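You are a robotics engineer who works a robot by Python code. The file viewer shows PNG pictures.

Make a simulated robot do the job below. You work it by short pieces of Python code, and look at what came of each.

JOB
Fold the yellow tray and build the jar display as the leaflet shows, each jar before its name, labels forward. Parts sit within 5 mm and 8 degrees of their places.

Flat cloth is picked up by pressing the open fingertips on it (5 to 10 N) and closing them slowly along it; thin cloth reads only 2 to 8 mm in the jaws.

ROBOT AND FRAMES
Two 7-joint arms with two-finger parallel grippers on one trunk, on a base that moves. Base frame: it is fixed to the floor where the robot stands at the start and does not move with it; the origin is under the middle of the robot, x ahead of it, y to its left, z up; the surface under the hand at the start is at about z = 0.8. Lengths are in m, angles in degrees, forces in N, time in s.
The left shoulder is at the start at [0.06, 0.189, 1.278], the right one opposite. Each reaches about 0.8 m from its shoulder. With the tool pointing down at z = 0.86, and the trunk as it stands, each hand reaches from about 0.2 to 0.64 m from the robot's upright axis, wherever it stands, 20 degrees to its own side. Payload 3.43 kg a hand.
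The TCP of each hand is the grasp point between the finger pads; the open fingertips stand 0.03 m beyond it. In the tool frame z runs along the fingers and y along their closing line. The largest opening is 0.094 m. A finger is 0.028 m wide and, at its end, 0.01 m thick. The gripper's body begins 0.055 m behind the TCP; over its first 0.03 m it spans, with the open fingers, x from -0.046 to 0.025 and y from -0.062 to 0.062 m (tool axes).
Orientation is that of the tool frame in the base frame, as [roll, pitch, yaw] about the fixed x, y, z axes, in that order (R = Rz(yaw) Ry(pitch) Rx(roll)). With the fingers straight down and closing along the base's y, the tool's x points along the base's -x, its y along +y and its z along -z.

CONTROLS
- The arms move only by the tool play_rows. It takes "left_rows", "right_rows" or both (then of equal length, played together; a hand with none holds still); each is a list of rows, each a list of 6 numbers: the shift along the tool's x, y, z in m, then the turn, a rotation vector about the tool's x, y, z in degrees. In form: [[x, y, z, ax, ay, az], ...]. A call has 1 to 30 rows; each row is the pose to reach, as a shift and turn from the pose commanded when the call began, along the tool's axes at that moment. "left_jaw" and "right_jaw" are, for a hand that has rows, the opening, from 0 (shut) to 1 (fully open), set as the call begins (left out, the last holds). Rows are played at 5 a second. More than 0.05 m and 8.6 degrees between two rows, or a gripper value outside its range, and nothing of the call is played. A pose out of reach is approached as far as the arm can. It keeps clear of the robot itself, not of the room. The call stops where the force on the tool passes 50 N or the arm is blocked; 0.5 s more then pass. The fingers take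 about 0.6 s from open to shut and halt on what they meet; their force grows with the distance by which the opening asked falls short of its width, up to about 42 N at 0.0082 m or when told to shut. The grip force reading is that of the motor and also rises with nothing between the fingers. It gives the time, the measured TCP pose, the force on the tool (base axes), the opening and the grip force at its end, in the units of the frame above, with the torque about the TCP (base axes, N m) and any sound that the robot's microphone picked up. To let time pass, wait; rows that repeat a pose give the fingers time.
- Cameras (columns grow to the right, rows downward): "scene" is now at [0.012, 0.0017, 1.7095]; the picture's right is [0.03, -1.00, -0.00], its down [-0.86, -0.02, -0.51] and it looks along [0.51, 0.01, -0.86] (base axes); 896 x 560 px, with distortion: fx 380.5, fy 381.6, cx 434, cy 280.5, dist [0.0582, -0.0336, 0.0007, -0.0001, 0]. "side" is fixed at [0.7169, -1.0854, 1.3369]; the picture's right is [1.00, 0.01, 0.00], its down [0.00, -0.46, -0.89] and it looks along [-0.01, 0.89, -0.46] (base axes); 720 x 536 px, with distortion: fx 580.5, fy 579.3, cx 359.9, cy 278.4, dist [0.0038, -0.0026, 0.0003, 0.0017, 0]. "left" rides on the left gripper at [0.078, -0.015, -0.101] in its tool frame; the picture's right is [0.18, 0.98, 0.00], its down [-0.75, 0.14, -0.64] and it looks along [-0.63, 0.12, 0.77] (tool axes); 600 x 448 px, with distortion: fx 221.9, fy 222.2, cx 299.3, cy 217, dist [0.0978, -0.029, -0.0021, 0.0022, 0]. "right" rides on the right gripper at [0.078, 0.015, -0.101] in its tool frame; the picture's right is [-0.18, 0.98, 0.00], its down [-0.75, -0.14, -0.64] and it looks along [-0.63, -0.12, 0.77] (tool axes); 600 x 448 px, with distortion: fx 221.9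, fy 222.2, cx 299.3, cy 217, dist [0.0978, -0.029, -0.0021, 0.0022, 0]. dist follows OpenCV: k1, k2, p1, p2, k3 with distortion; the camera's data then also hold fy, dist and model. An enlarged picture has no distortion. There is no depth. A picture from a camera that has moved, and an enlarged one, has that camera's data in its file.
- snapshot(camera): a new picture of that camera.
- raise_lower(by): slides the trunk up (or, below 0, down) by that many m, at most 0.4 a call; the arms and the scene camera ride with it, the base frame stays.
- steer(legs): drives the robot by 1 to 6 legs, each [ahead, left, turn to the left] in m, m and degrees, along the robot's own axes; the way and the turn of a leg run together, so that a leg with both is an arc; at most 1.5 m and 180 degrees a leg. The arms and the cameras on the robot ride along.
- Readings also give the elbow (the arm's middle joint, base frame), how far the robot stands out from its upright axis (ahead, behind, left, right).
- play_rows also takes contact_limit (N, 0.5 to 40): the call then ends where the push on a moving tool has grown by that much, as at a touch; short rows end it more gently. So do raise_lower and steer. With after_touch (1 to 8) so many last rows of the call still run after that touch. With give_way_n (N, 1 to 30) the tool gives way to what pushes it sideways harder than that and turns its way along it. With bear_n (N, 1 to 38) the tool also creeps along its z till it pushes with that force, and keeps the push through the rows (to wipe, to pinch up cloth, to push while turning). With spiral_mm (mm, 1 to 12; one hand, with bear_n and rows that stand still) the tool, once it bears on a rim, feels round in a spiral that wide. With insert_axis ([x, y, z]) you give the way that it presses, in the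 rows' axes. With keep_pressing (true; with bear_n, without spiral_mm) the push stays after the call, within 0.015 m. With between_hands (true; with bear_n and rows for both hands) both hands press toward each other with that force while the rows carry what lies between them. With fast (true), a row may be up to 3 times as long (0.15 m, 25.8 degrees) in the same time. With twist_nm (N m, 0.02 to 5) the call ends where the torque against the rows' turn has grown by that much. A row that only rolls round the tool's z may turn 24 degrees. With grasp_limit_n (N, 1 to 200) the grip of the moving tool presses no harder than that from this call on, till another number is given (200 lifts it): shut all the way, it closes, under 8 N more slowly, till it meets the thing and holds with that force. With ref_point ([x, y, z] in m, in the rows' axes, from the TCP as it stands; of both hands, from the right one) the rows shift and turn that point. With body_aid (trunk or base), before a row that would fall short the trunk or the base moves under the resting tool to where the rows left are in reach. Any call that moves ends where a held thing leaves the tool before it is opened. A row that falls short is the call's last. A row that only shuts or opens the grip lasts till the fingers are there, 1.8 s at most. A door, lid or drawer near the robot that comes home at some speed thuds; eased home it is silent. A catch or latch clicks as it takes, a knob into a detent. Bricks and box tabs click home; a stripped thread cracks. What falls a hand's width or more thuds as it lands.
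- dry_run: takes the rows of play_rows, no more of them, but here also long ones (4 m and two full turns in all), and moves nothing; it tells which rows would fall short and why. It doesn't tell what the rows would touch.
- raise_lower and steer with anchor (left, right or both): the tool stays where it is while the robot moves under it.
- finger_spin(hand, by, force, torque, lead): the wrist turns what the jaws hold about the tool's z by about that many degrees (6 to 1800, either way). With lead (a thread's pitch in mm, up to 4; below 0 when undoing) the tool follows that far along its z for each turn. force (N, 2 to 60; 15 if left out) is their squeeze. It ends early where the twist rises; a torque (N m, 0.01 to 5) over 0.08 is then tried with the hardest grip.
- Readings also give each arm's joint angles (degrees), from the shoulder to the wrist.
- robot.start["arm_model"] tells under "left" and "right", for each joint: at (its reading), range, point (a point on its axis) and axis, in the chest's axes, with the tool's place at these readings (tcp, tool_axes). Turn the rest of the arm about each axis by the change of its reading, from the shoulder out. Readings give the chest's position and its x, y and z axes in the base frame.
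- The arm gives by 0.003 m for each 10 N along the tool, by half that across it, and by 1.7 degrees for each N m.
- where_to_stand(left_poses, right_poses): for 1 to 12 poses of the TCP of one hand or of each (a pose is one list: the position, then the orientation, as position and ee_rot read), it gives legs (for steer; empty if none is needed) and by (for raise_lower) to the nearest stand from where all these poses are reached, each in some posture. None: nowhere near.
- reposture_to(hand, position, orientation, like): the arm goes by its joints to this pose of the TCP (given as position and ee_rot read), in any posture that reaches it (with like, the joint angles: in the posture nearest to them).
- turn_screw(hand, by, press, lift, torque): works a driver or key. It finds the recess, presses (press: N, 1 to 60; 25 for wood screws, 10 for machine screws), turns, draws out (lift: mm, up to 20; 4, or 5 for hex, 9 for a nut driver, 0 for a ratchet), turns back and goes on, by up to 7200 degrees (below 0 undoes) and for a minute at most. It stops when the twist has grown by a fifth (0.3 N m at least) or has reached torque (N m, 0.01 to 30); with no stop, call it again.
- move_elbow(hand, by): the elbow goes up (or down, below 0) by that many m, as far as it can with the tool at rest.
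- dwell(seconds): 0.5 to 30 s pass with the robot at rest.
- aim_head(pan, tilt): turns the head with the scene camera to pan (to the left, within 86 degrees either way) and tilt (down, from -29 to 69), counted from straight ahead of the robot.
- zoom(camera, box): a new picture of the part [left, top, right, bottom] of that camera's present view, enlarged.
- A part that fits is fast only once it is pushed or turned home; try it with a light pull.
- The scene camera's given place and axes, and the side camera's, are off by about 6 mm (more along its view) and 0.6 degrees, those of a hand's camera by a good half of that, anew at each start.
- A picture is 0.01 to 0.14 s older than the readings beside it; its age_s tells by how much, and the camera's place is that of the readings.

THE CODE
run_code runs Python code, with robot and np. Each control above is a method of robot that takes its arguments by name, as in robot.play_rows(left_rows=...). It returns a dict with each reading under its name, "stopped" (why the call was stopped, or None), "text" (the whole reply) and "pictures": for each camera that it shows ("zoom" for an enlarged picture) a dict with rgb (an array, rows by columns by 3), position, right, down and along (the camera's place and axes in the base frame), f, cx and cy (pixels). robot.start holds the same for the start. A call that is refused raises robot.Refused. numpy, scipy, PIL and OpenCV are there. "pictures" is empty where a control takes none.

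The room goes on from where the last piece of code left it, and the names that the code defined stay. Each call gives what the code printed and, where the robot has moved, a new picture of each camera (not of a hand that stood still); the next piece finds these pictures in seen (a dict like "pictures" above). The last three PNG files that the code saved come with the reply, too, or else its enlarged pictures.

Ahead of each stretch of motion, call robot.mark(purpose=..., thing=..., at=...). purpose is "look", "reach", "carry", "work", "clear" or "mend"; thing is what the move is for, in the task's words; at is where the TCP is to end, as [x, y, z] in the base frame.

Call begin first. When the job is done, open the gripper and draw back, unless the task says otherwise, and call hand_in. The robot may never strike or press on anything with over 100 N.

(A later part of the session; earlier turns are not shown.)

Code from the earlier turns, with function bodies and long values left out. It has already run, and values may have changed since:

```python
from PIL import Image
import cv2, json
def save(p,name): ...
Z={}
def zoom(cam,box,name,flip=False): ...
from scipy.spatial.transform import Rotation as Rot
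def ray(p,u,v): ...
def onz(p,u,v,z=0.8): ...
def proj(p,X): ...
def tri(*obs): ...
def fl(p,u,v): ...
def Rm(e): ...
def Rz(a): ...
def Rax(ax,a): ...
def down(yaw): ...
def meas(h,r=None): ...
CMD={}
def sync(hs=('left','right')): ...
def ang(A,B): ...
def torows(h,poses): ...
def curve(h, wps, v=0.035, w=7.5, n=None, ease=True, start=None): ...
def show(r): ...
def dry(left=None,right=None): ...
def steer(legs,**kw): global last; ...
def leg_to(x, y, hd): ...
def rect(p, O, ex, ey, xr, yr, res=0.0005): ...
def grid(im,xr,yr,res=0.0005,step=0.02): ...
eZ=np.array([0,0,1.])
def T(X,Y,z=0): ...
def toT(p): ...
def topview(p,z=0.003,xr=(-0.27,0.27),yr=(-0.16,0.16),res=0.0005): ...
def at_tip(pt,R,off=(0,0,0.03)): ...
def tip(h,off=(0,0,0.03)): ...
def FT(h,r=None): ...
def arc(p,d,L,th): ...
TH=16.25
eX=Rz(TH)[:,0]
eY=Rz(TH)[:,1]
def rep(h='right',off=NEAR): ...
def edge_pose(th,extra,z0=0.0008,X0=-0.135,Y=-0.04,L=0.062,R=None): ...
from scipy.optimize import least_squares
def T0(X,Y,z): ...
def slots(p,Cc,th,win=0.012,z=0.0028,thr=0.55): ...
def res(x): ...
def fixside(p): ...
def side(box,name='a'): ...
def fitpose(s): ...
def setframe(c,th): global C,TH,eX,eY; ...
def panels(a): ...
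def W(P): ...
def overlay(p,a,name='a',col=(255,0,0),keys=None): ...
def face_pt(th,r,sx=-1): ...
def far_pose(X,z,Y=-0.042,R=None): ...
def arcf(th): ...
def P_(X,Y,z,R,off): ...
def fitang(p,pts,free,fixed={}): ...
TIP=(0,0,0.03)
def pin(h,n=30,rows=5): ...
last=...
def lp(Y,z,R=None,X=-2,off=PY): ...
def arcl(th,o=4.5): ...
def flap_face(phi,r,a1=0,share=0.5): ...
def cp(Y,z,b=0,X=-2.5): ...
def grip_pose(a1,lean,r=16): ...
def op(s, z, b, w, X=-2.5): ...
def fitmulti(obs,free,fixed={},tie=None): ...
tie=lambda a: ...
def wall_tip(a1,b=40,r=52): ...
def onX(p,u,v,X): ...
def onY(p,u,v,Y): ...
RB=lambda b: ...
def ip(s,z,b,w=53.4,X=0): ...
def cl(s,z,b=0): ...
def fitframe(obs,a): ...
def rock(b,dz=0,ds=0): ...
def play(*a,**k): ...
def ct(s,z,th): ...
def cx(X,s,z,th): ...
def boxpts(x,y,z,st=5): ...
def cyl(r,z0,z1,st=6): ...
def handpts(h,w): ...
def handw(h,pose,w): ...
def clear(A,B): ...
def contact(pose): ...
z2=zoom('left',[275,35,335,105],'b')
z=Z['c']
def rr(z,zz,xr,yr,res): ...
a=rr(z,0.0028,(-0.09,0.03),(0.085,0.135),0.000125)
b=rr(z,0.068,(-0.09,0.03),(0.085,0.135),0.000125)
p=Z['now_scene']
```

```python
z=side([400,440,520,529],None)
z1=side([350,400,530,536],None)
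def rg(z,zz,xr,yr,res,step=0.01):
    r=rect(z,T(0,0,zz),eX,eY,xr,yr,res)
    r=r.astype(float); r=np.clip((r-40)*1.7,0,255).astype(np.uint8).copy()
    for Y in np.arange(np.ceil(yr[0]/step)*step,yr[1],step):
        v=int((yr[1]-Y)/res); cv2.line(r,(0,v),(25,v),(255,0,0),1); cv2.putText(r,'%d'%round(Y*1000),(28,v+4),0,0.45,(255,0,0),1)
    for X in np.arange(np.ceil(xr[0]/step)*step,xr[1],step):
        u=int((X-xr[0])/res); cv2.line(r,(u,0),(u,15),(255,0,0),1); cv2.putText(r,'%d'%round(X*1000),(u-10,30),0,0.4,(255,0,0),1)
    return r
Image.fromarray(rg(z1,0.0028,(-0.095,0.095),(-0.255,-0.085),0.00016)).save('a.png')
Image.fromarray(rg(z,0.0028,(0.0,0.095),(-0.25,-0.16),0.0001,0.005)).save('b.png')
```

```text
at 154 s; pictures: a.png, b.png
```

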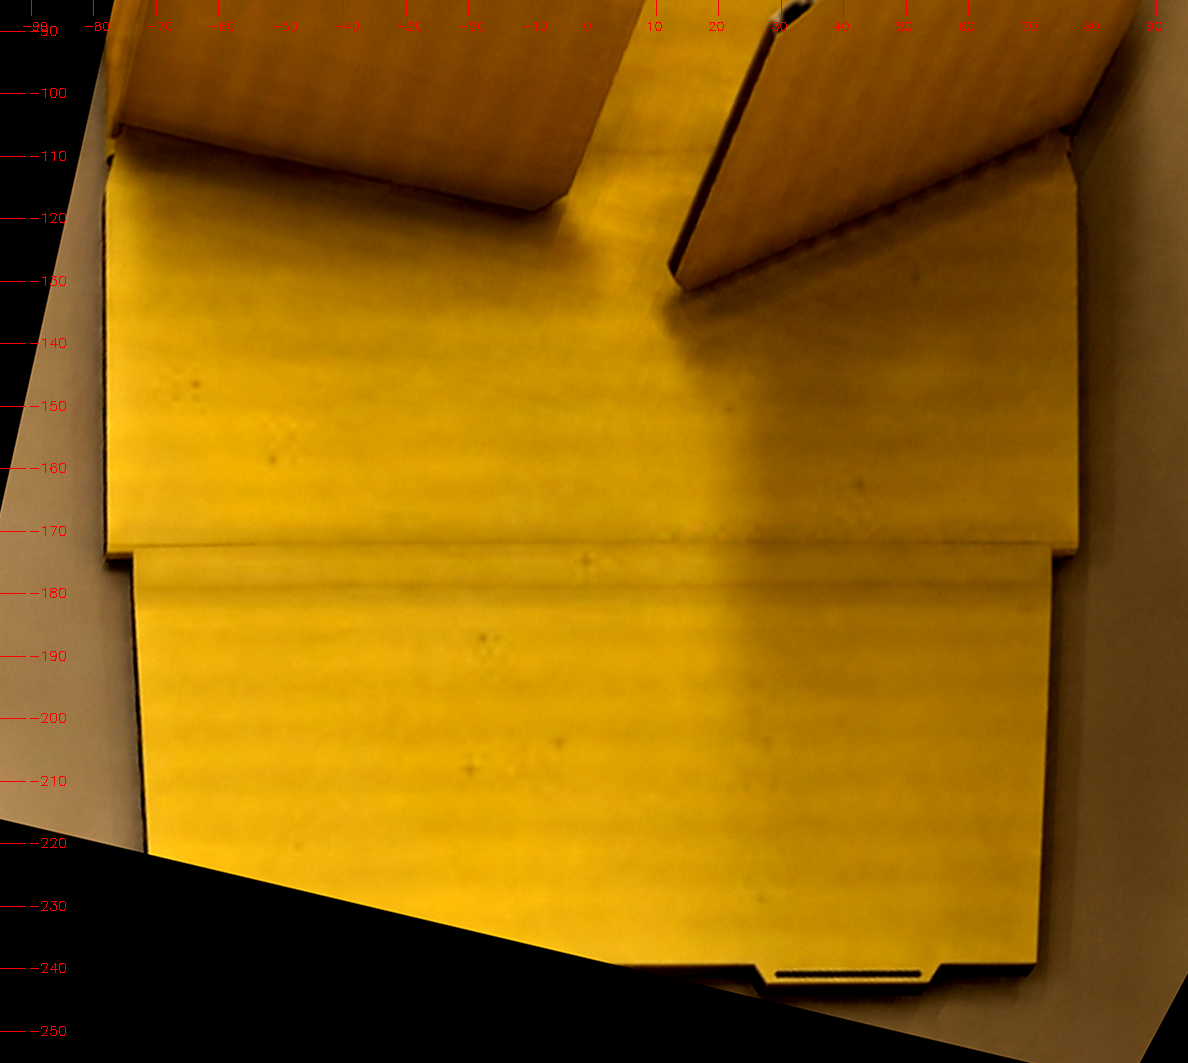

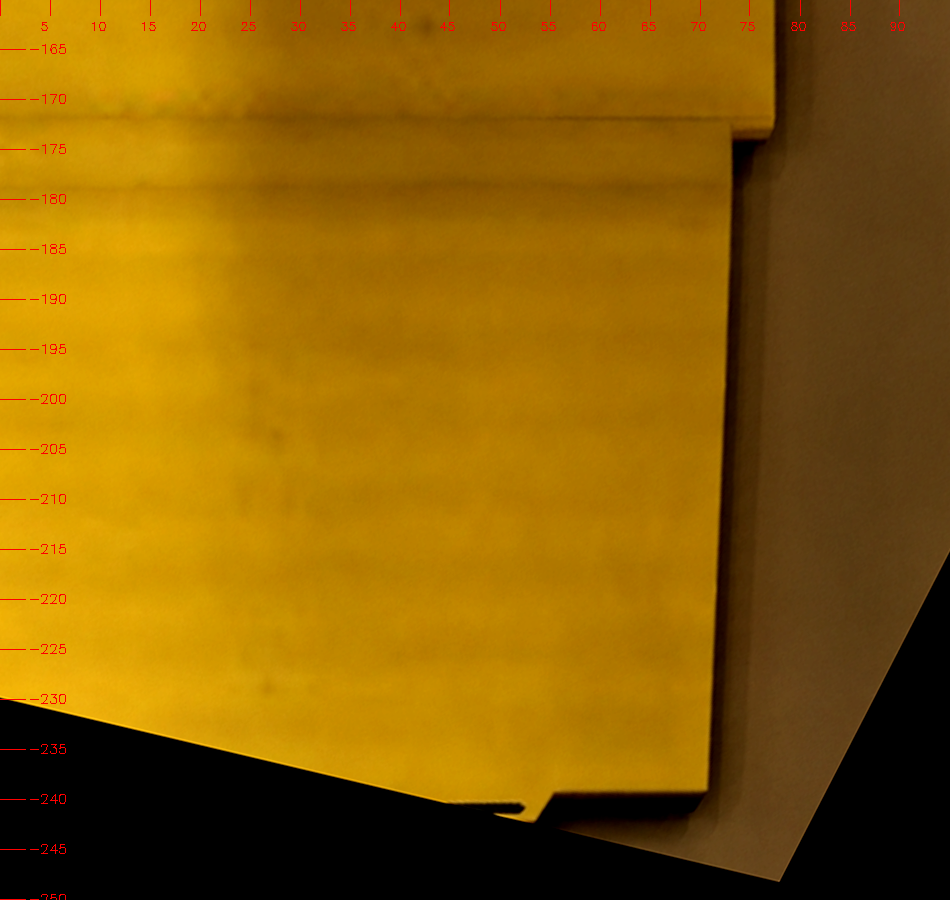

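```python
am=robot.start['arm_model']
print({k:(v if k!='joints' else None) for k,v in am['right'].items()} if isinstance(am['right'],dict) else am['right'])
print(am['right'])
LH=handw('left',meas('left'),10.6)
res=[]
for yaw in (45,60,75,90,105):
  for g in (0,10,20,30):
    for lean in (0,8):
      R=Rax(eY,lean)@Rax(eX,g)@down(TH+yaw)
      off=np.array([0,0.052,0.03])
      ps=P_(60,102,64,R,off)
      H=handw('right',ps,94)
      other=toT(ps[0]+R@np.array([0,-0.052,0.03]))*1000
      print(yaw,g,lean,'clear %.0f'%clear(LH,H),'tcp',np.round(toT(ps[0])*1000),'other tip',np.round(other))
```

```text
{'at': [-4.2, -1.5, 41.41, 121.1, -0.01, 18.99, 4.21], 'range': [[-129.0, 129.0], [-18.0, 155.0], [-26.0, 95.0], [2.0, 147.0], [-164.0, 164.0], [-115.0, 55.0], [-172.0, 172.0]], 'point': [[0.0587, -0.1887, -0.0995], [0.0586, -0.1886, 0.0005], [0.0543, -0.1889, 0.1592], [0.1823, -0.1795, 0.2589], [0.2431, -0.175, 0.1884], [0.303, -0.1707, 0.0145], [0.3031, -0.1707, -0.0555]], 'axis': [[0.0011, -0.0001, -1.0], [-0.0732, 0.9973, -0.0002], [-0.0732, 0.9973, -0.0002], [-0.0732, 0.9973, -0.0002], [0.3255, 0.0237, -0.9452], [-0.0734, 0.9973, -0.0003], [0.0011, -0.0002, -1.0]], 'slides': [False, False, False, False, False, False, False], 'tcp': [0.3032, -0.1707, -0.1905], 'tool_axes': [[-1.0, -0.0001, -0.0011], [-0.0001, 1.0, -0.0002], [0.0011, -0.0002, -1.0]]}
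{'at': [-4.2, -1.5, 41.41, 121.1, -0.01, 18.99, 4.21], 'range': [[-129.0, 129.0], [-18.0, 155.0], [-26.0, 95.0], [2.0, 147.0], [-164.0, 164.0], [-115.0, 55.0], [-172.0, 172.0]], 'point': [[0.0587, -0.1887, -0.0995], [0.0586, -0.1886, 0.0005], [0.0543, -0.1889, 0.1592], [0.1823, -0.1795, 0.2589], [0.2431, -0.175, 0.1884], [0.303, -0.1707, 0.0145], [0.3031, -0.1707, -0.0555]], 'axis': [[0.0011, -0.0001, -1.0], [-0.0732, 0.9973, -0.0002], [-0.0732, 0.9973, -0.0002], [-0.0732, 0.9973, -0.0002], [0.3255, 0.0237, -0.9452], [-0.0734, 0.9973, -0.0003], [0.0011, -0.0002, -1.0]], 'slides': [False, False, False, False, False, False, False], 'tcp': [0.3032, -0.1707, -0.1905], 'tool_axes': [[-1.0, -0.0001, -0.0011], [-0.0001, 1.0, -0.0002], [0.0011, -0.0002, -1.0]]}
45 0 0 clear 1 tcp [97. 65. 94.] other tip [134.  28.  64.]
45 0 8 clear 11 tcp [101.  65.  89.] other tip [133.  28.  54.]
45 10 0 clear 3 tcp [97. 61. 87.] other tip [134.  30.  51.]
45 10 8 clear 11 tcp [100.  61.  82.] other tip [131.  30.  41.]
45 20 0 clear 4 tcp [97. 57. 80.] other tip [134.  33.  39.]
45 20 8 clear 11 tcp [99. 57. 74.] other tip [129.  33.  29.]
45 30 0 clear 12 tcp [97. 55. 72.] other tip [134.  38.  27.]
45 30 8 clear 16 tcp [97. 55. 66.] other tip [128.  38.  17.]
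60 0 0 clear 4 tcp [105.  76.  94.] other tip [150.  50.  64.]
60 0 8 clear 12 tcp [109.  76.  87.] other tip [149.  50.  51.]
60 10 0 clear 5 tcp [105.  71.  89.] other tip [150.  51.  55.]
60 10 8 clear 12 tcp [108.  71.  83.] other tip [148.  51.  43.]
60 20 0 clear 7 tcp [105.  67.  83.] other tip [150.  53.  46.]
60 20 8 clear 14 tcp [107.  67.  77.] other tip [147.  53.  34.]
60 30 0 clear 13 tcp [105.  64.  77.] other tip [150.  57.  38.]
60 30 8 clear 19 tcp [106.  64.  71.] other tip [146.  57.  26.]
75 0 0 clear 6 tcp [110.  89.  94.] other tip [160.  75.  64.]
75 0 8 clear 15 tcp [114.  89.  87.] other tip [159.  75.  50.]
75 10 0 clear 7 tcp [110.  84.  91.] other tip [160.  75.  59.]
75 10 8 clear 15 tcp [114.  84.  84.] other tip [159.  75.  45.]
75 20 0 clear 9 tcp [110.  79.  88.] other tip [160.  77.  55.]
75 20 8 clear 17 tcp [113.  79.  80.] other tip [158.  77.  41.]
75 30 0 clear 12 tcp [110.  75.  83.] other tip [160.  79.  51.]
75 30 8 clear 19 tcp [112.  75.  76.] other tip [158.  79.  37.]
90 0 0 clear 10 tcp [112. 102.  94.] other tip [164. 102.  64.]
90 0 8 clear 18 tcp [116. 102.  86.] other tip [163. 102.  50.]
90 10 0 clear 10 tcp [112.  97.  94.] other tip [164. 102.  64.]
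90 10 8 clear 18 tcp [116.  97.  86.] other tip [163. 102.  50.]
90 20 0 clear 10 tcp [112.  92.  92.] other tip [164. 102.  64.]
90 20 8 clear 18 tcp [115.  92.  85.] other tip [163. 102.  50.]
90 30 0 clear 10 tcp [112.  87.  90.] other tip [164. 102.  64.]
90 30 8 clear 18 tcp [115.  87.  82.] other tip [163. 102.  50.]
105 0 0 clear 7 tcp [110. 115.  94.] other tip [160. 129.  64.]
105 0 8 clear 15 tcp [114. 115.  87.] other tip [159. 129.  50.]
105 10 0 clear 7 tcp [110. 110.  96.] other tip [160. 129.  69.]
105 10 8 clear 15 tcp [114. 110.  89.] other tip [160. 129.  55.]
105 20 0 clear 7 tcp [110. 104.  97.] other tip [160. 127.  73.]
105 20 8 clear 15 tcp [114. 104.  89.] other tip [161. 127.  59.]
105 30 0 clear 7 tcp [110.  99.  97.] other tip [160. 125.  77.]
105 30 8 clear 15 tcp [114.  99.  89.] other tip [161. 125.  63.]
at 154 s; pictures: none, as the robot has not moved
```

```python
def fk(h,q,r=None,full=False):
    r=r or last; m=am[h]; Rc=np.array(r['chest axes']).T; pc=np.array(r['chest position'])
    R=np.eye(3); t=np.zeros(3); pts=[]
    for i in range(7):
        a=np.array(m['axis'][i]); a=a/np.linalg.norm(a); p=np.array(m['point'][i])
        pts.append(pc+Rc@(R@p+t))
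        Ri=Rot.from_rotvec(a*np.radians(q[i]-m['at'][i])).as_matrix()
        t=t+R@(p-Ri@p); R=R@Ri
    P=pc+Rc@(R@np.array(m['tcp'])+t); Rt=Rc@R@np.array(m['tool_axes']).T
    return (P,Rt,np.array(pts)) if full else (P,Rt)
for h in ('left','right'):
    P,Rt,pts=fk(h,last[h+'_joint angles'],full=True); print(h,P,meas(h)[0],ang(Rt,meas(h)[1])); print(pts)
def ik(h,pose,q0=None,r=None,wt=0.002):
    q0=np.array(q0 if q0 is not None else last[h+'_joint angles'],float); rg_=np.array(am[h]['range'])
    def rs(q):
        P,Rt=fk(h,q,r); return np.r_[(P-pose[0])*1000,Rot.from_matrix(Rt.T@pose[1]).as_rotvec(degrees=True)*3,wt*(q-q0)]
    so=least_squares(rs,np.clip(q0,rg_[:,0]+2.1,rg_[:,1]-2.1),bounds=(rg_[:,0]+2,rg_[:,1]-2)); return so.x,np.linalg.norm(so.fun[:6])
def armpts(h,q,r=None):
    P,Rt,pts=fk(h,q,r,True); return np.concatenate([np.linspace(pts[i],pts[i+1],12) for i in range(1,6)])
LA=armpts('left',last['left_joint angles'])
offN=np.array([0,0.052,0.03])
for yaw,g,lean in [(75,15,8),(75,20,8),(75,28,8),(90,20,8),(90,28,8),(60,25,8)]:
    R=Rax(eY,lean)@Rax(eX,g)@down(TH+yaw); ps=P_(60,102,64,R,offN)
    q,e=ik('right',ps); print(yaw,g,lean,np.round(q),round(e,1),'axis gap',clear(LA,armpts('right',q)))
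    rows=curve('right',[P_(64,70,92,R,offN),P_(60,102,80,R,offN)])+[ps]
    dry(right=rows)
```

```text
left [ 0.72  -0.321  0.87 ] [ 0.7198 -0.3206  0.8684] 0.2290720045156608
[[ 0.3624 -0.2625  1.1813]
 [ 0.3625 -0.2625  1.2813]
 [ 0.514  -0.2868  1.3225]
 [ 0.673  -0.3123  1.3437]
 [ 0.711  -0.3184  1.2588]
 [ 0.719  -0.3197  1.075 ]
 [ 0.7193 -0.3202  1.005 ]]
right [ 0.8198 -0.5183  0.9152] [ 0.8209 -0.5178  0.9145] 0.10399717829084279
[[ 0.4226 -0.6353  1.1813]
 [ 0.4227 -0.6352  1.2813]
 [ 0.5416 -0.5999  1.3804]
 [ 0.6963 -0.5539  1.3612]
 [ 0.7565 -0.5359  1.2924]
 [ 0.8187 -0.5174  1.1202]
 [ 0.8191 -0.5177  1.0502]]
75 15 8 [-22.  89.   7.  37.  21.  52. -71.] 0.0 axis gap 118.10897296655769
every row is in reach
75 20 8 [-20.  88.   8.  38.  28.  51. -77.] 0.0 axis gap 132.18049273300178
every row is in reach
75 28 8 [-17.  88.  11.  38.  38.  52. -87.] 0.0 axis gap 153.29625466293584
every row is in reach
90 20 8 [-22.  89.   7.  36.  27.  53. -90.] 0.0 axis gap 123.2854930668115
every row is in reach
90 28 8 [ -18.   88.   10.   37.   38.   52. -100.] 0.0 axis gap 144.83962538008905
every row is in reach
60 25 8 [-17.  86.  12.  41.  35.  49. -71.] 0.0 axis gap 153.15853658202735
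every row is in reach
at 154 s; pictures: scene, side
```

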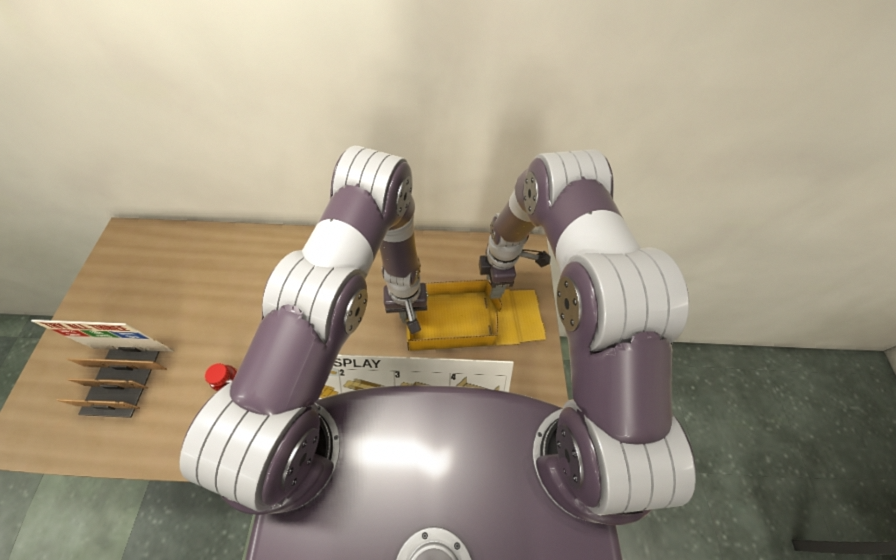

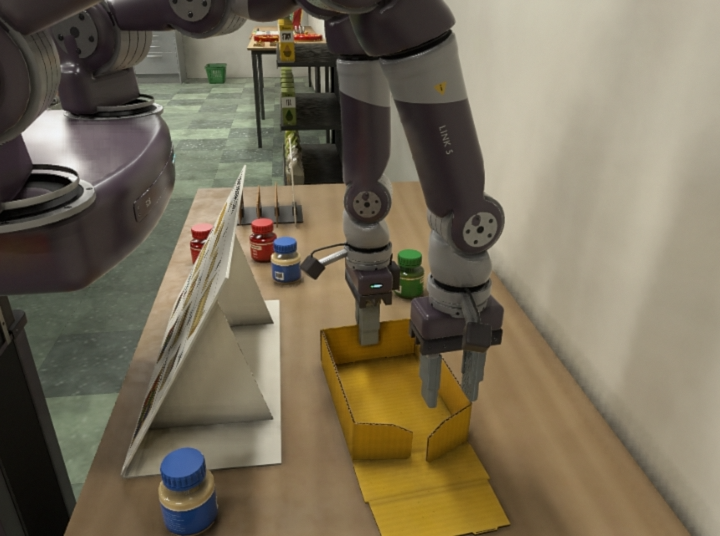

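```python
RP=Rax(eY,8)@Rax(eX,20)@down(TH+80)
rows=curve('right',[P_(62,40,96,RP,offN),P_(60,90,86,RP,offN),P_(59,103,75,RP,offN)])
print(len(rows),[round(clear(LH,handw('right',p,94))) for p in rows])
print([tuple(np.round(toT(p+R@offN)*1000).astype(int)) for p,R in rows])
robot.mark(purpose='reach',thing='yellow tray',at=list(rows[-1][0]))
r=play(right=rows,right_jaw=1.0,quiet=True); rep('right',offN); rep('left',TIP); print(last['left_opening'],last['left_finger_force'],last['right_joint angles'])
side([320,285,470,397],'a'); zoom('right',[200,80,480,290],'b')
```

```text
8 [103, 88, 70, 46, 38, 20, 14, 14]
[(np.int64(5), np.int64(-97), np.int64(85)), (np.int64(26), np.int64(-65), np.int64(88)), (np.int64(41), np.int64(-31), np.int64(90)), (np.int64(52), np.int64(3), np.int64(93)), (np.int64(61), np.int64(37), np.int64(96)), (np.int64(62), np.int64(70), np.int64(92)), (np.int64(60), np.int64(94), np.int64(83)), (np.int64(59), np.int64(103), np.int64(75))]
None tip [ 56.021  101.0859  73.2793] cmd [ 59. 103.  75.] F [ 0.0721 -0.1217  0.6   ] T [0.02, 0.0, -0.02] other F [0.4619 0.1915 0.2   ]
None tip [ -6.1776 102.4325  38.3004] cmd [ -7.5851 103.3268  39.    ] F [0.4619 0.1915 0.2   ] T [-0.11, 0.02, 0.01] other F [ 0.0721 -0.1217  0.6   ]
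0.0106 16.1 [-20.7, 83.1, 12.2, 40.0, 28.4, 50.2, -82.5]
at 157 s; pictures: scene, right, side, a.png, b.png
```

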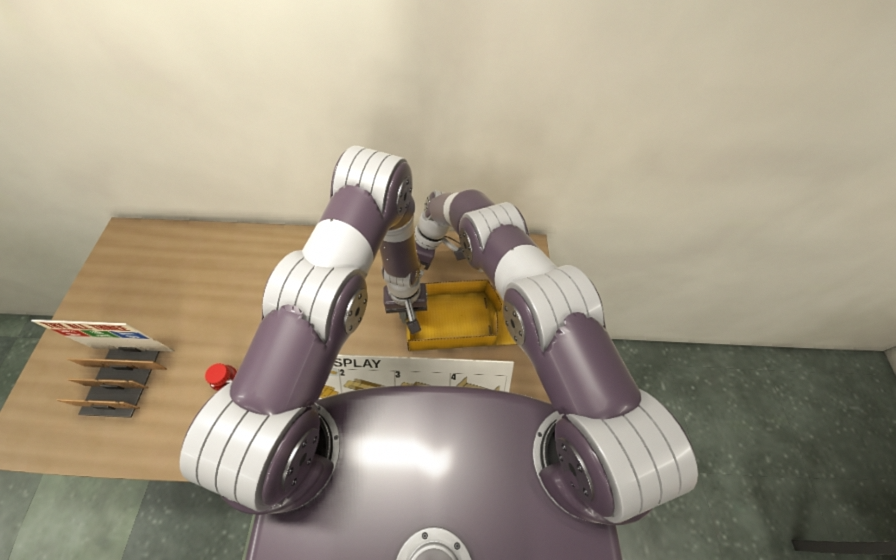

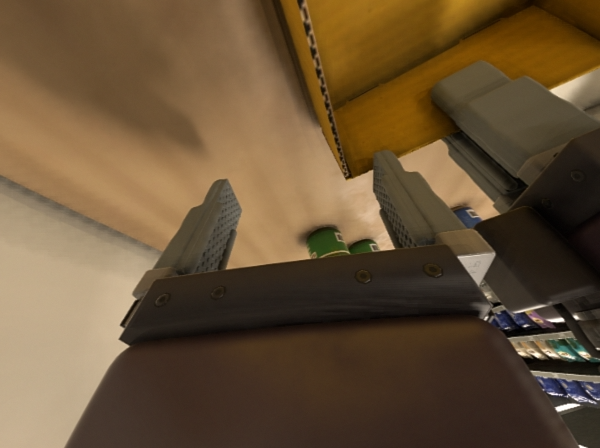

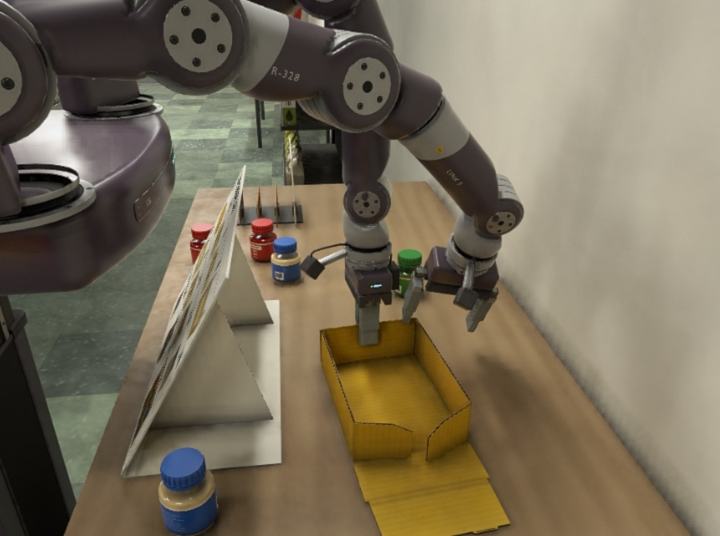

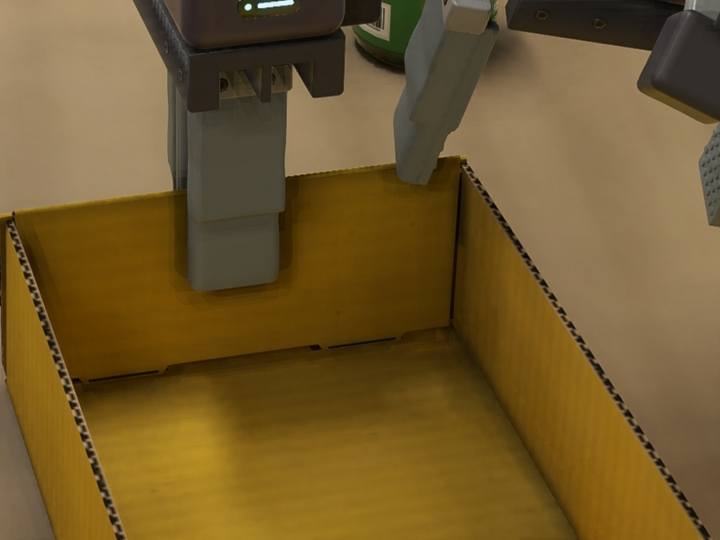

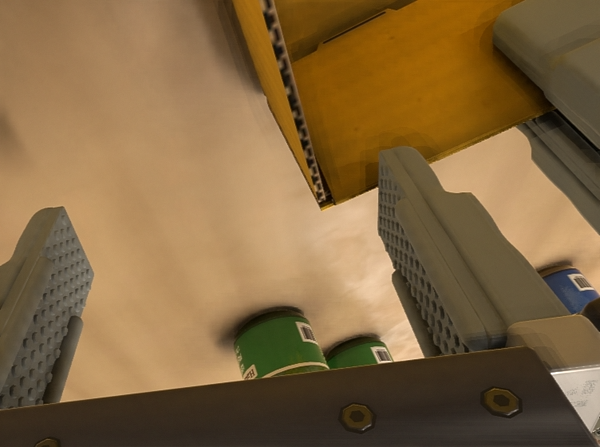

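```python
def lookL():
    z=side([320,315,440,404],None); Z['sl']=z
    r=rect(z,T(0,0.1011,0),eX,eZ,(-0.085,0.085),(-0.01,0.075),0.000125)
    r=np.clip((r/255.)**0.7*255*1.2,0,255).astype(np.uint8).copy()
    for zz in (0,2.8,5.9,65.4,70):
        v=int((75-zz)/0.125); cv2.line(r,(0,v),(40,v),(255,0,0),1); cv2.line(r,(640,v),(720,v),(255,0,0),1);cv2.line(r,(1200,v),(1240,v),(255,0,0),1)
    Image.fromarray(r).save('a.png')
    z=zoom('right',[320,30,470,142],'b'); Image.fromarray(np.clip((z['rgb']/255.)**0.7*255*1.2,0,255).astype(np.uint8)).resize((1200,894),Image.BICUBIC).save('b.png')
    z=zoom('left',[255,25,365,185],'c'); Image.fromarray(np.concatenate([rr(z,0.0028,(-0.09,0.0),(0.085,0.125),0.000125),rr(z,0.068,(-0.09,0.0),(0.085,0.125),0.000125)],1)).save('c.png')
rows=[P_(59,103.5,z_,RP,offN) for z_ in (72,69,66,63,60,57)]
robot.mark(purpose='work',thing='yellow tray',at=list(rows[-2][0]))
r=play(right=rows,contact_limit=18,quiet=True); rep('right',offN); rep('left',TIP); print(last['left_opening'],last['left_finger_force'],last['right_opening'])
lookL()
```

```text
stopped in row 6 (right hand): the force on the tool changed by as much as was asked; the commanded pose now lies on the row's line, as far along as the tool got tip [ 57.0054 102.9563  70.7197] cmd [ 57.0054 102.9563  70.7197] F [ 0.0946 -0.4371  2.5   ] T [0.03, 0.12, 0.04] other F [-0.7502  0.2952  2.7   ]
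stopped in row 6 (right hand): the force on the tool changed by as much as was asked; the commanded pose now lies on the row's line, as far along as the tool got tip [ -4.5501 102.1333  37.5005] cmd [ -7.5851 103.3268  39.    ] F [-0.7502  0.2952  2.7   ] T [-0.03, -0.12, -0.01] other F [ 0.0946 -0.4371  2.5   ]
0.0106 16.3 0.0943
at 159 s; pictures: scene, right, side, a.png, b.png, c.png
```

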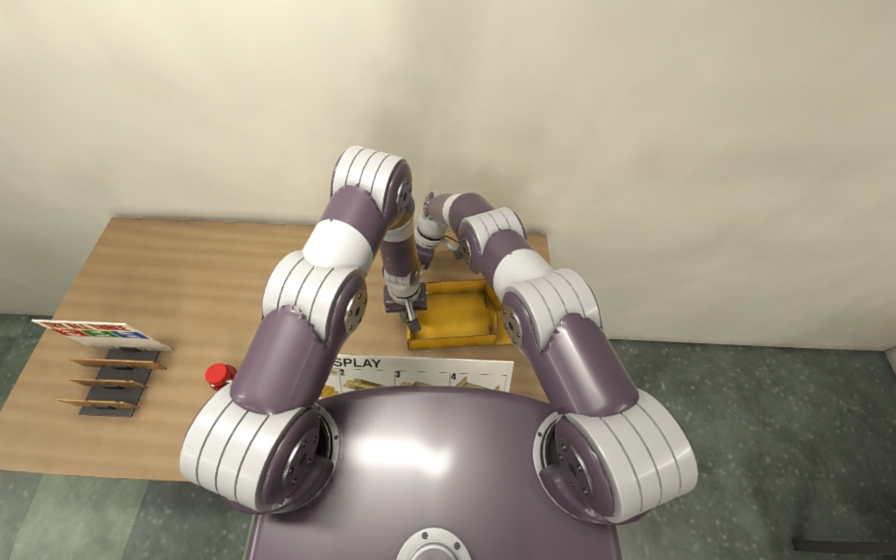

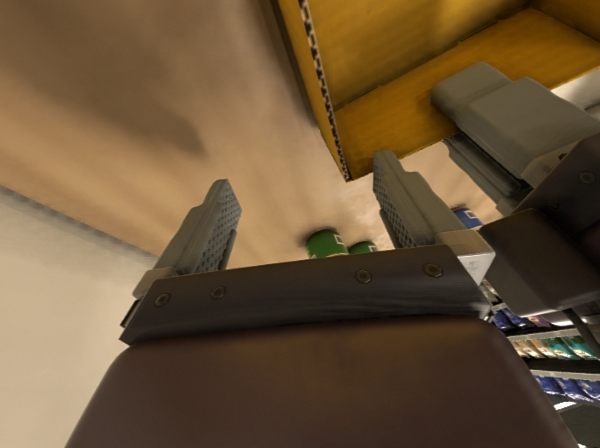

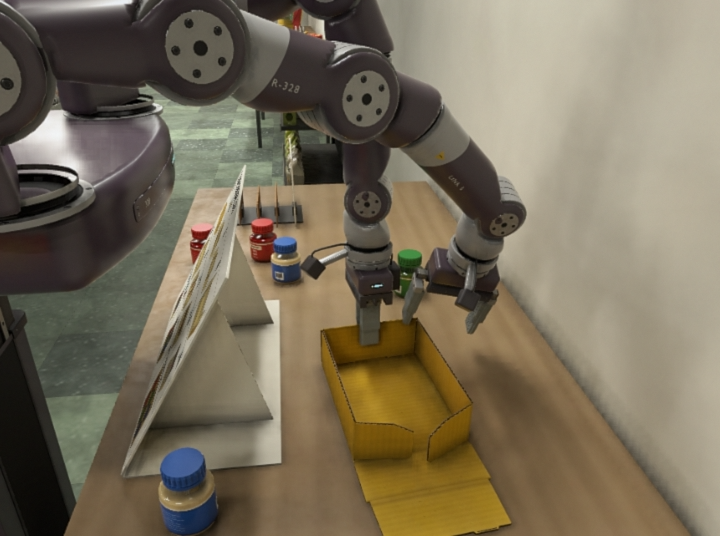

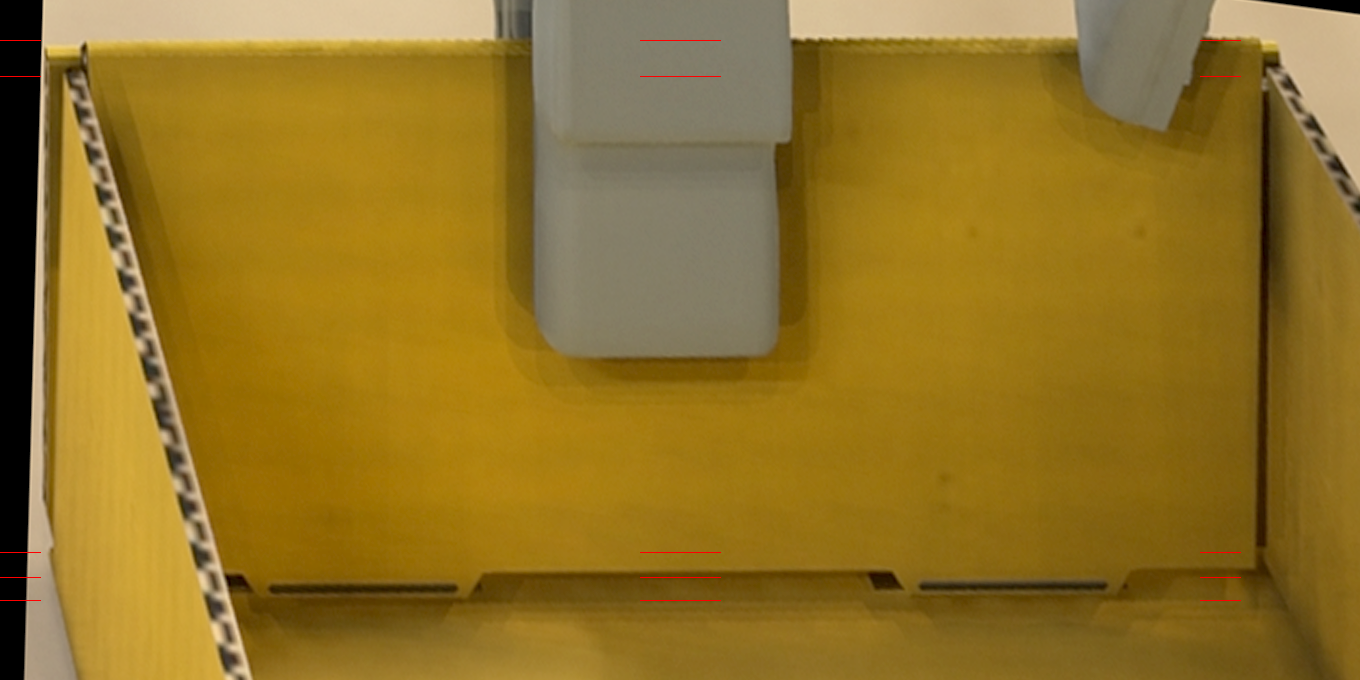

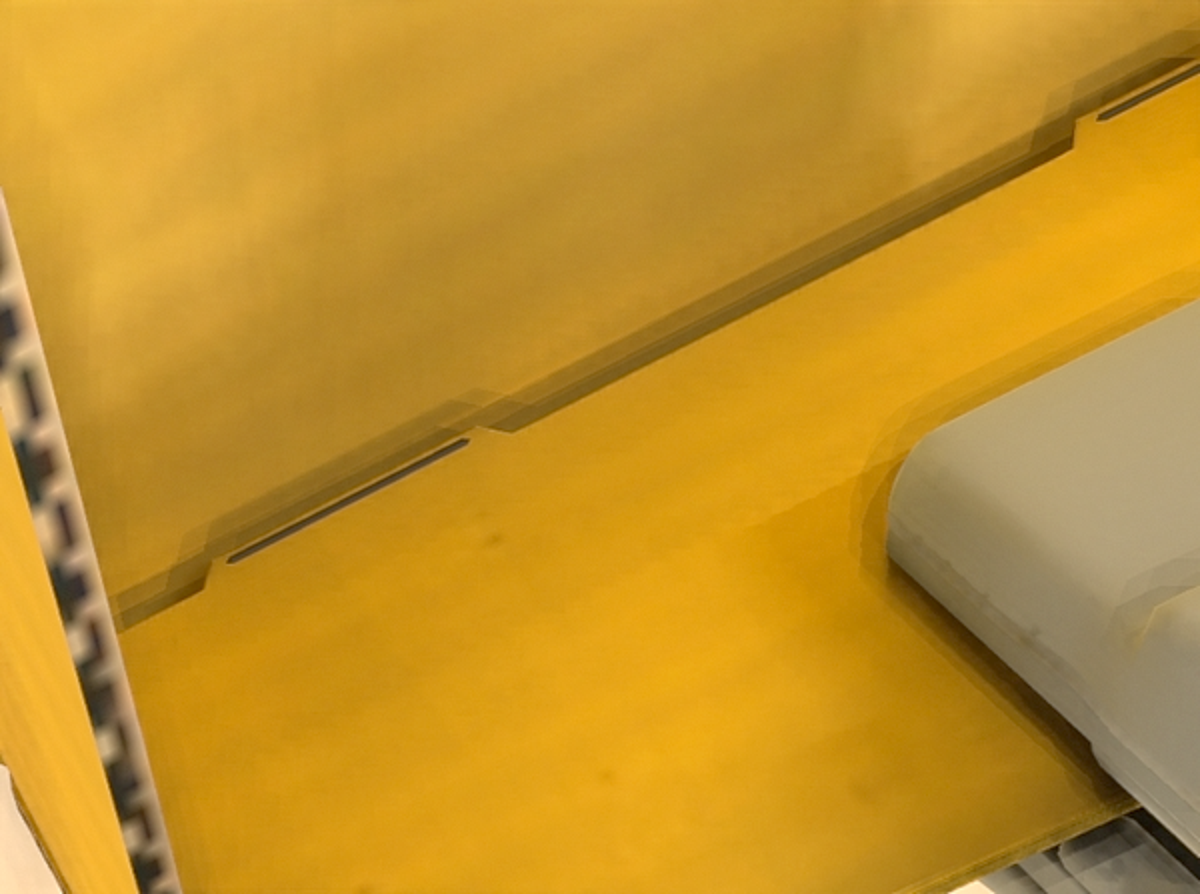

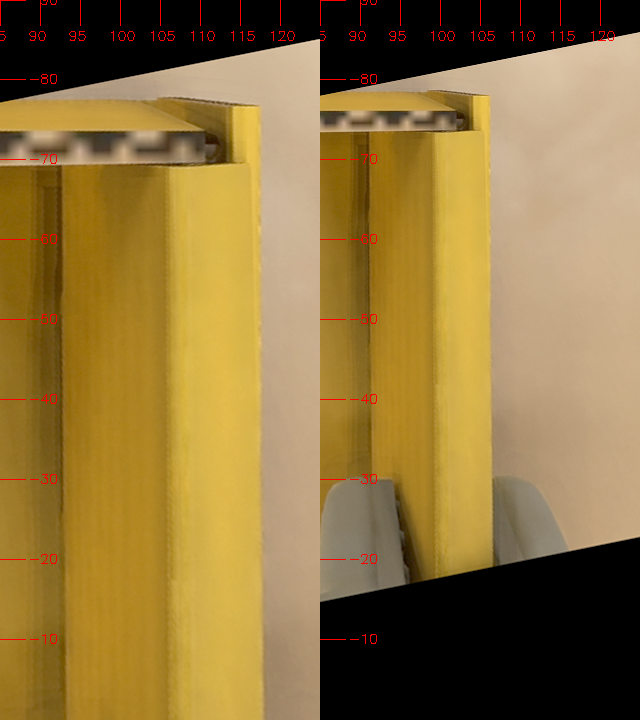

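```python
CMD['right']=(CMD['right'][0],CMD['right'][1])
p,R=CMD['right']
robot.mark(purpose='work',thing='yellow tray',at=list(p-[0,0,0.004]))
r=play(right=[(p-[0,0,0.003],R)]*5,bear_n=35,keep_pressing=True,insert_axis=list(map(float,R.T@np.array([0,0,-1.]))),quiet=True); rep('right',offN); rep('left',TIP); print(last['left_opening'],last['left_finger_force'],last['right_opening'])
z=side([320,315,440,404],None); Z['t1']=z
pL,RL_=CMD['left']
r=play(left=[(pL-eY*0.001,RL_),(pL-eY*0.002,RL_),(pL-eY*0.002,RL_),(pL-eY*0.002,RL_)],left_jaw=0.0155/0.094,quiet=True); rep('right',offN); rep('left',TIP); print(last['left_opening'],last['left_finger_force'],last['right_opening'])
lookL()
```

```text
None tip [ 57.3207 103.7954  70.1123] cmd [ 57.3207 103.7954  70.1123] F [-1.5193 -1.5002 28.85  ] T [0.19, 1.73, 0.1] other F [3.0302 1.4749 1.42  ]
None tip [ -4.5501 102.1333  37.5005] cmd [ -7.5851 103.3268  39.    ] F [3.0302 1.4749 1.42  ] T [0.09, 0.13, -0.03] other F [-1.5193 -1.5002 28.85  ]
0.0106 15.9 0.0943
None tip [ 56.6341 102.8033  67.9081] cmd [ 57.3207 103.7954  70.1123] F [ 0.3045 -1.9565 32.62  ] T [0.17, 1.75, 0.1] other F [-1.3033  1.6031  1.03  ]
None tip [ -5.0846 102.1159  39.5002] cmd [ -7.5851 101.3268  39.    ] F [-1.3033  1.6031  1.03  ] T [0.01, 0.01, -0.01] other F [ 0.3045 -1.9565 32.62  ]
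0.016 1.2 0.0943
at 162 s; pictures: scene, right, left, side, a.png, b.png, c.png
```

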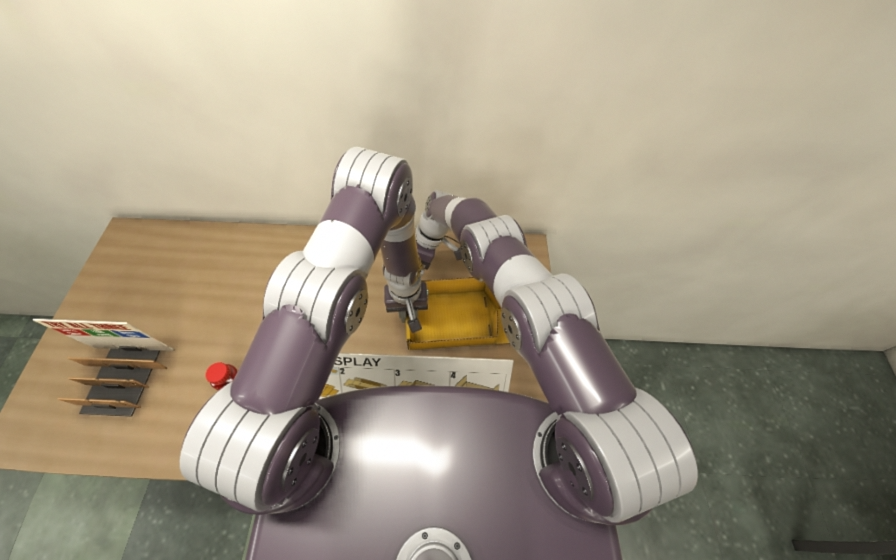

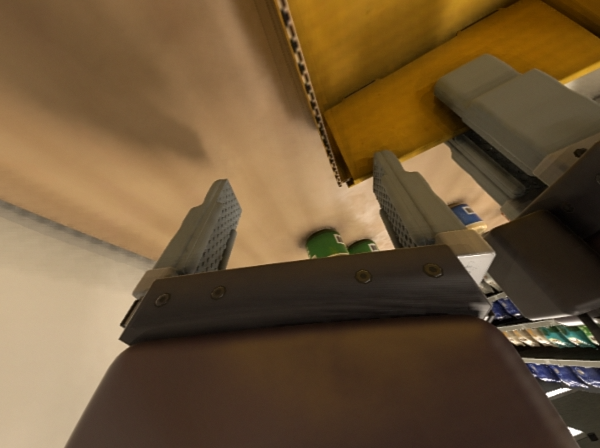

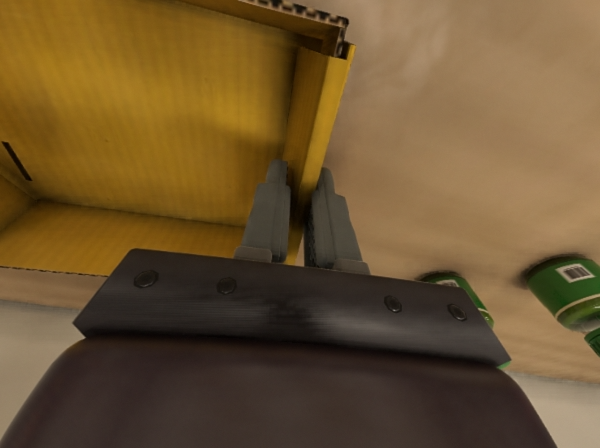

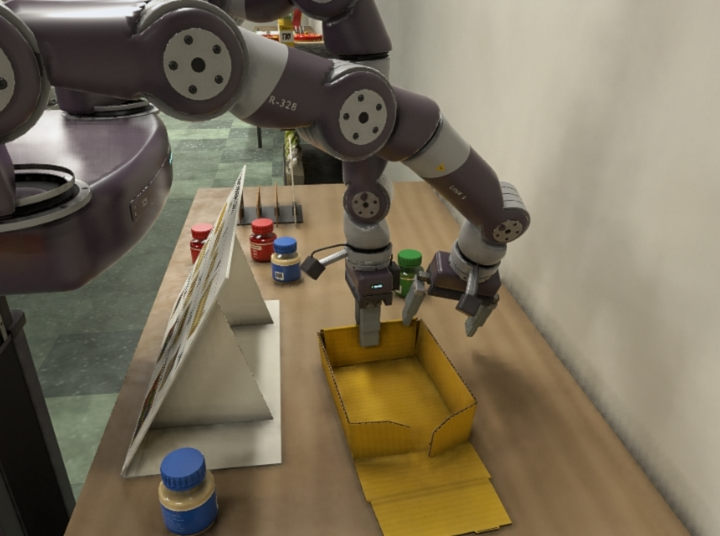

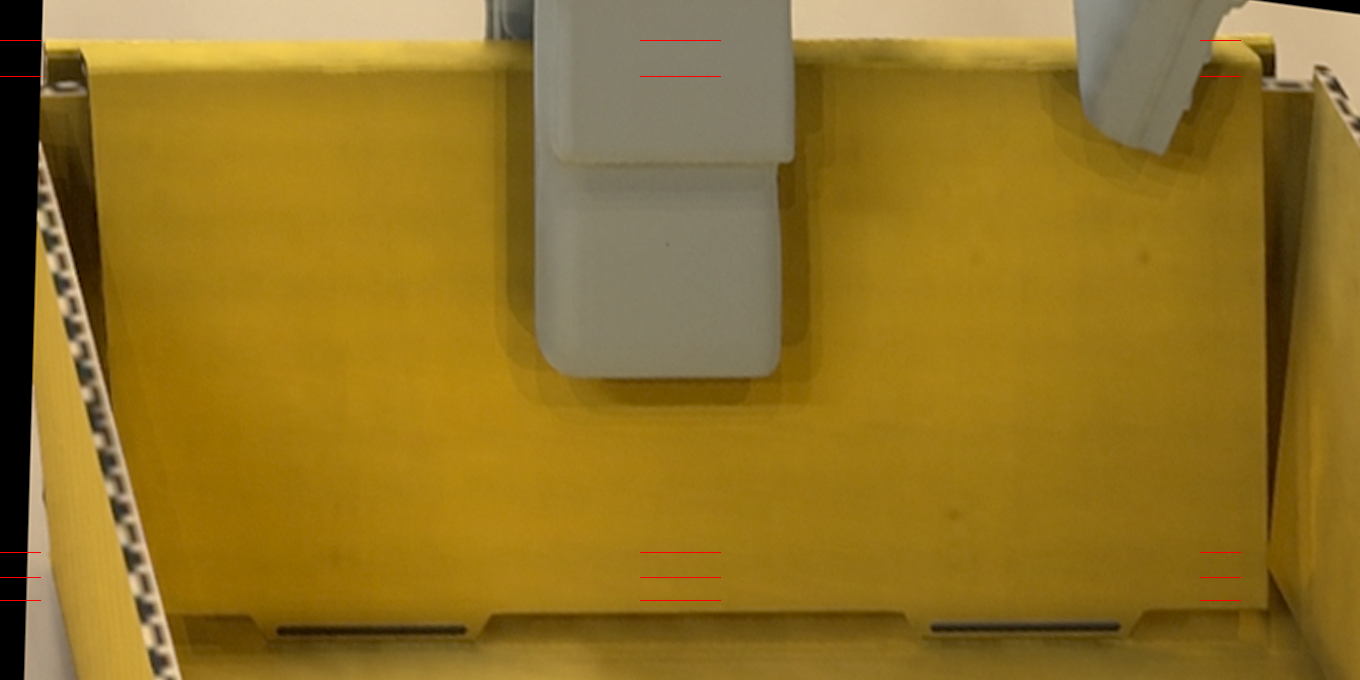

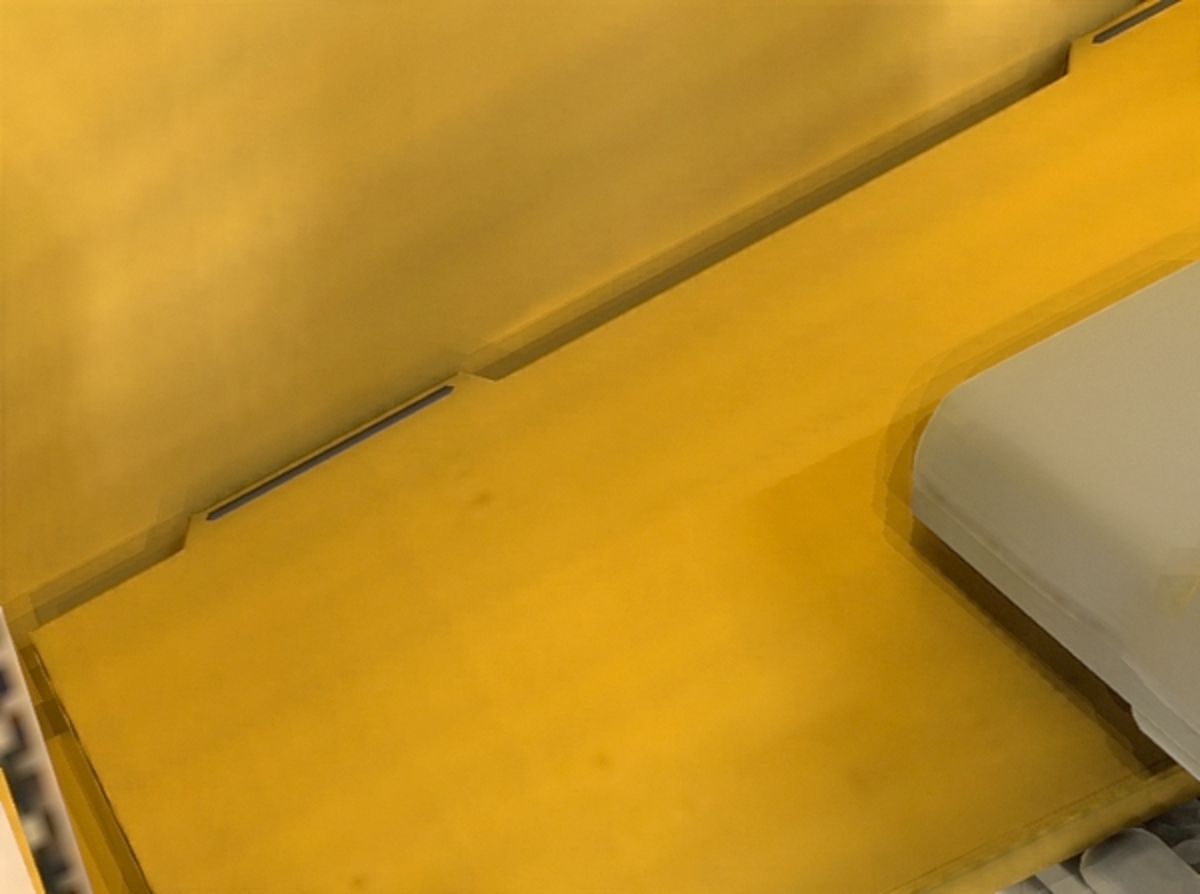

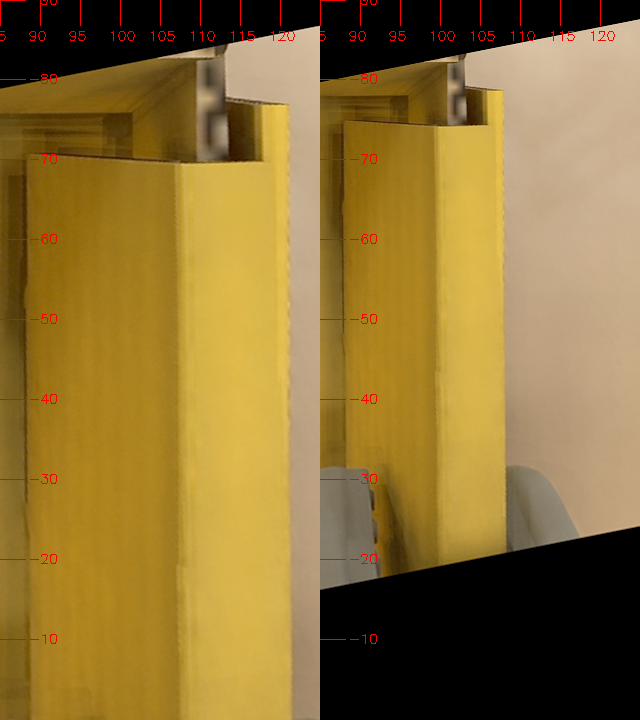

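```python
pL,RL_=CMD['left']
robot.mark(purpose='work',thing='yellow tray',at=list(pL+eY*0.003))
r=play(left=[(pL+eY*0.001*k,RL_) for k in (0.5,1,2,3,3,3)],left_jaw=0.0,grasp_limit_n=32,quiet=True); rep('right',offN); rep('left',TIP); print(last['left_opening'],last['left_finger_force'],last['right_opening'])
lookL()
```

```text
None tip [ 56.8071 101.8311  68.2081] cmd [ 57.3207 103.7954  70.1123] F [-0.0424 -1.9813 33.08  ] T [0.16, 1.79, 0.1] other F [-2.131  -2.0353 -0.05  ]
None tip [ -5.1139 101.8358  39.7012] cmd [ -7.5851 104.3268  39.    ] F [-2.131  -2.0353 -0.05  ] T [-0.41, 0.03, 0.05] other F [-0.0424 -1.9813 33.08  ]
0.0114 27.1 0.0943
at 163 s; pictures: scene, left, side, a.png, b.png, c.png
```

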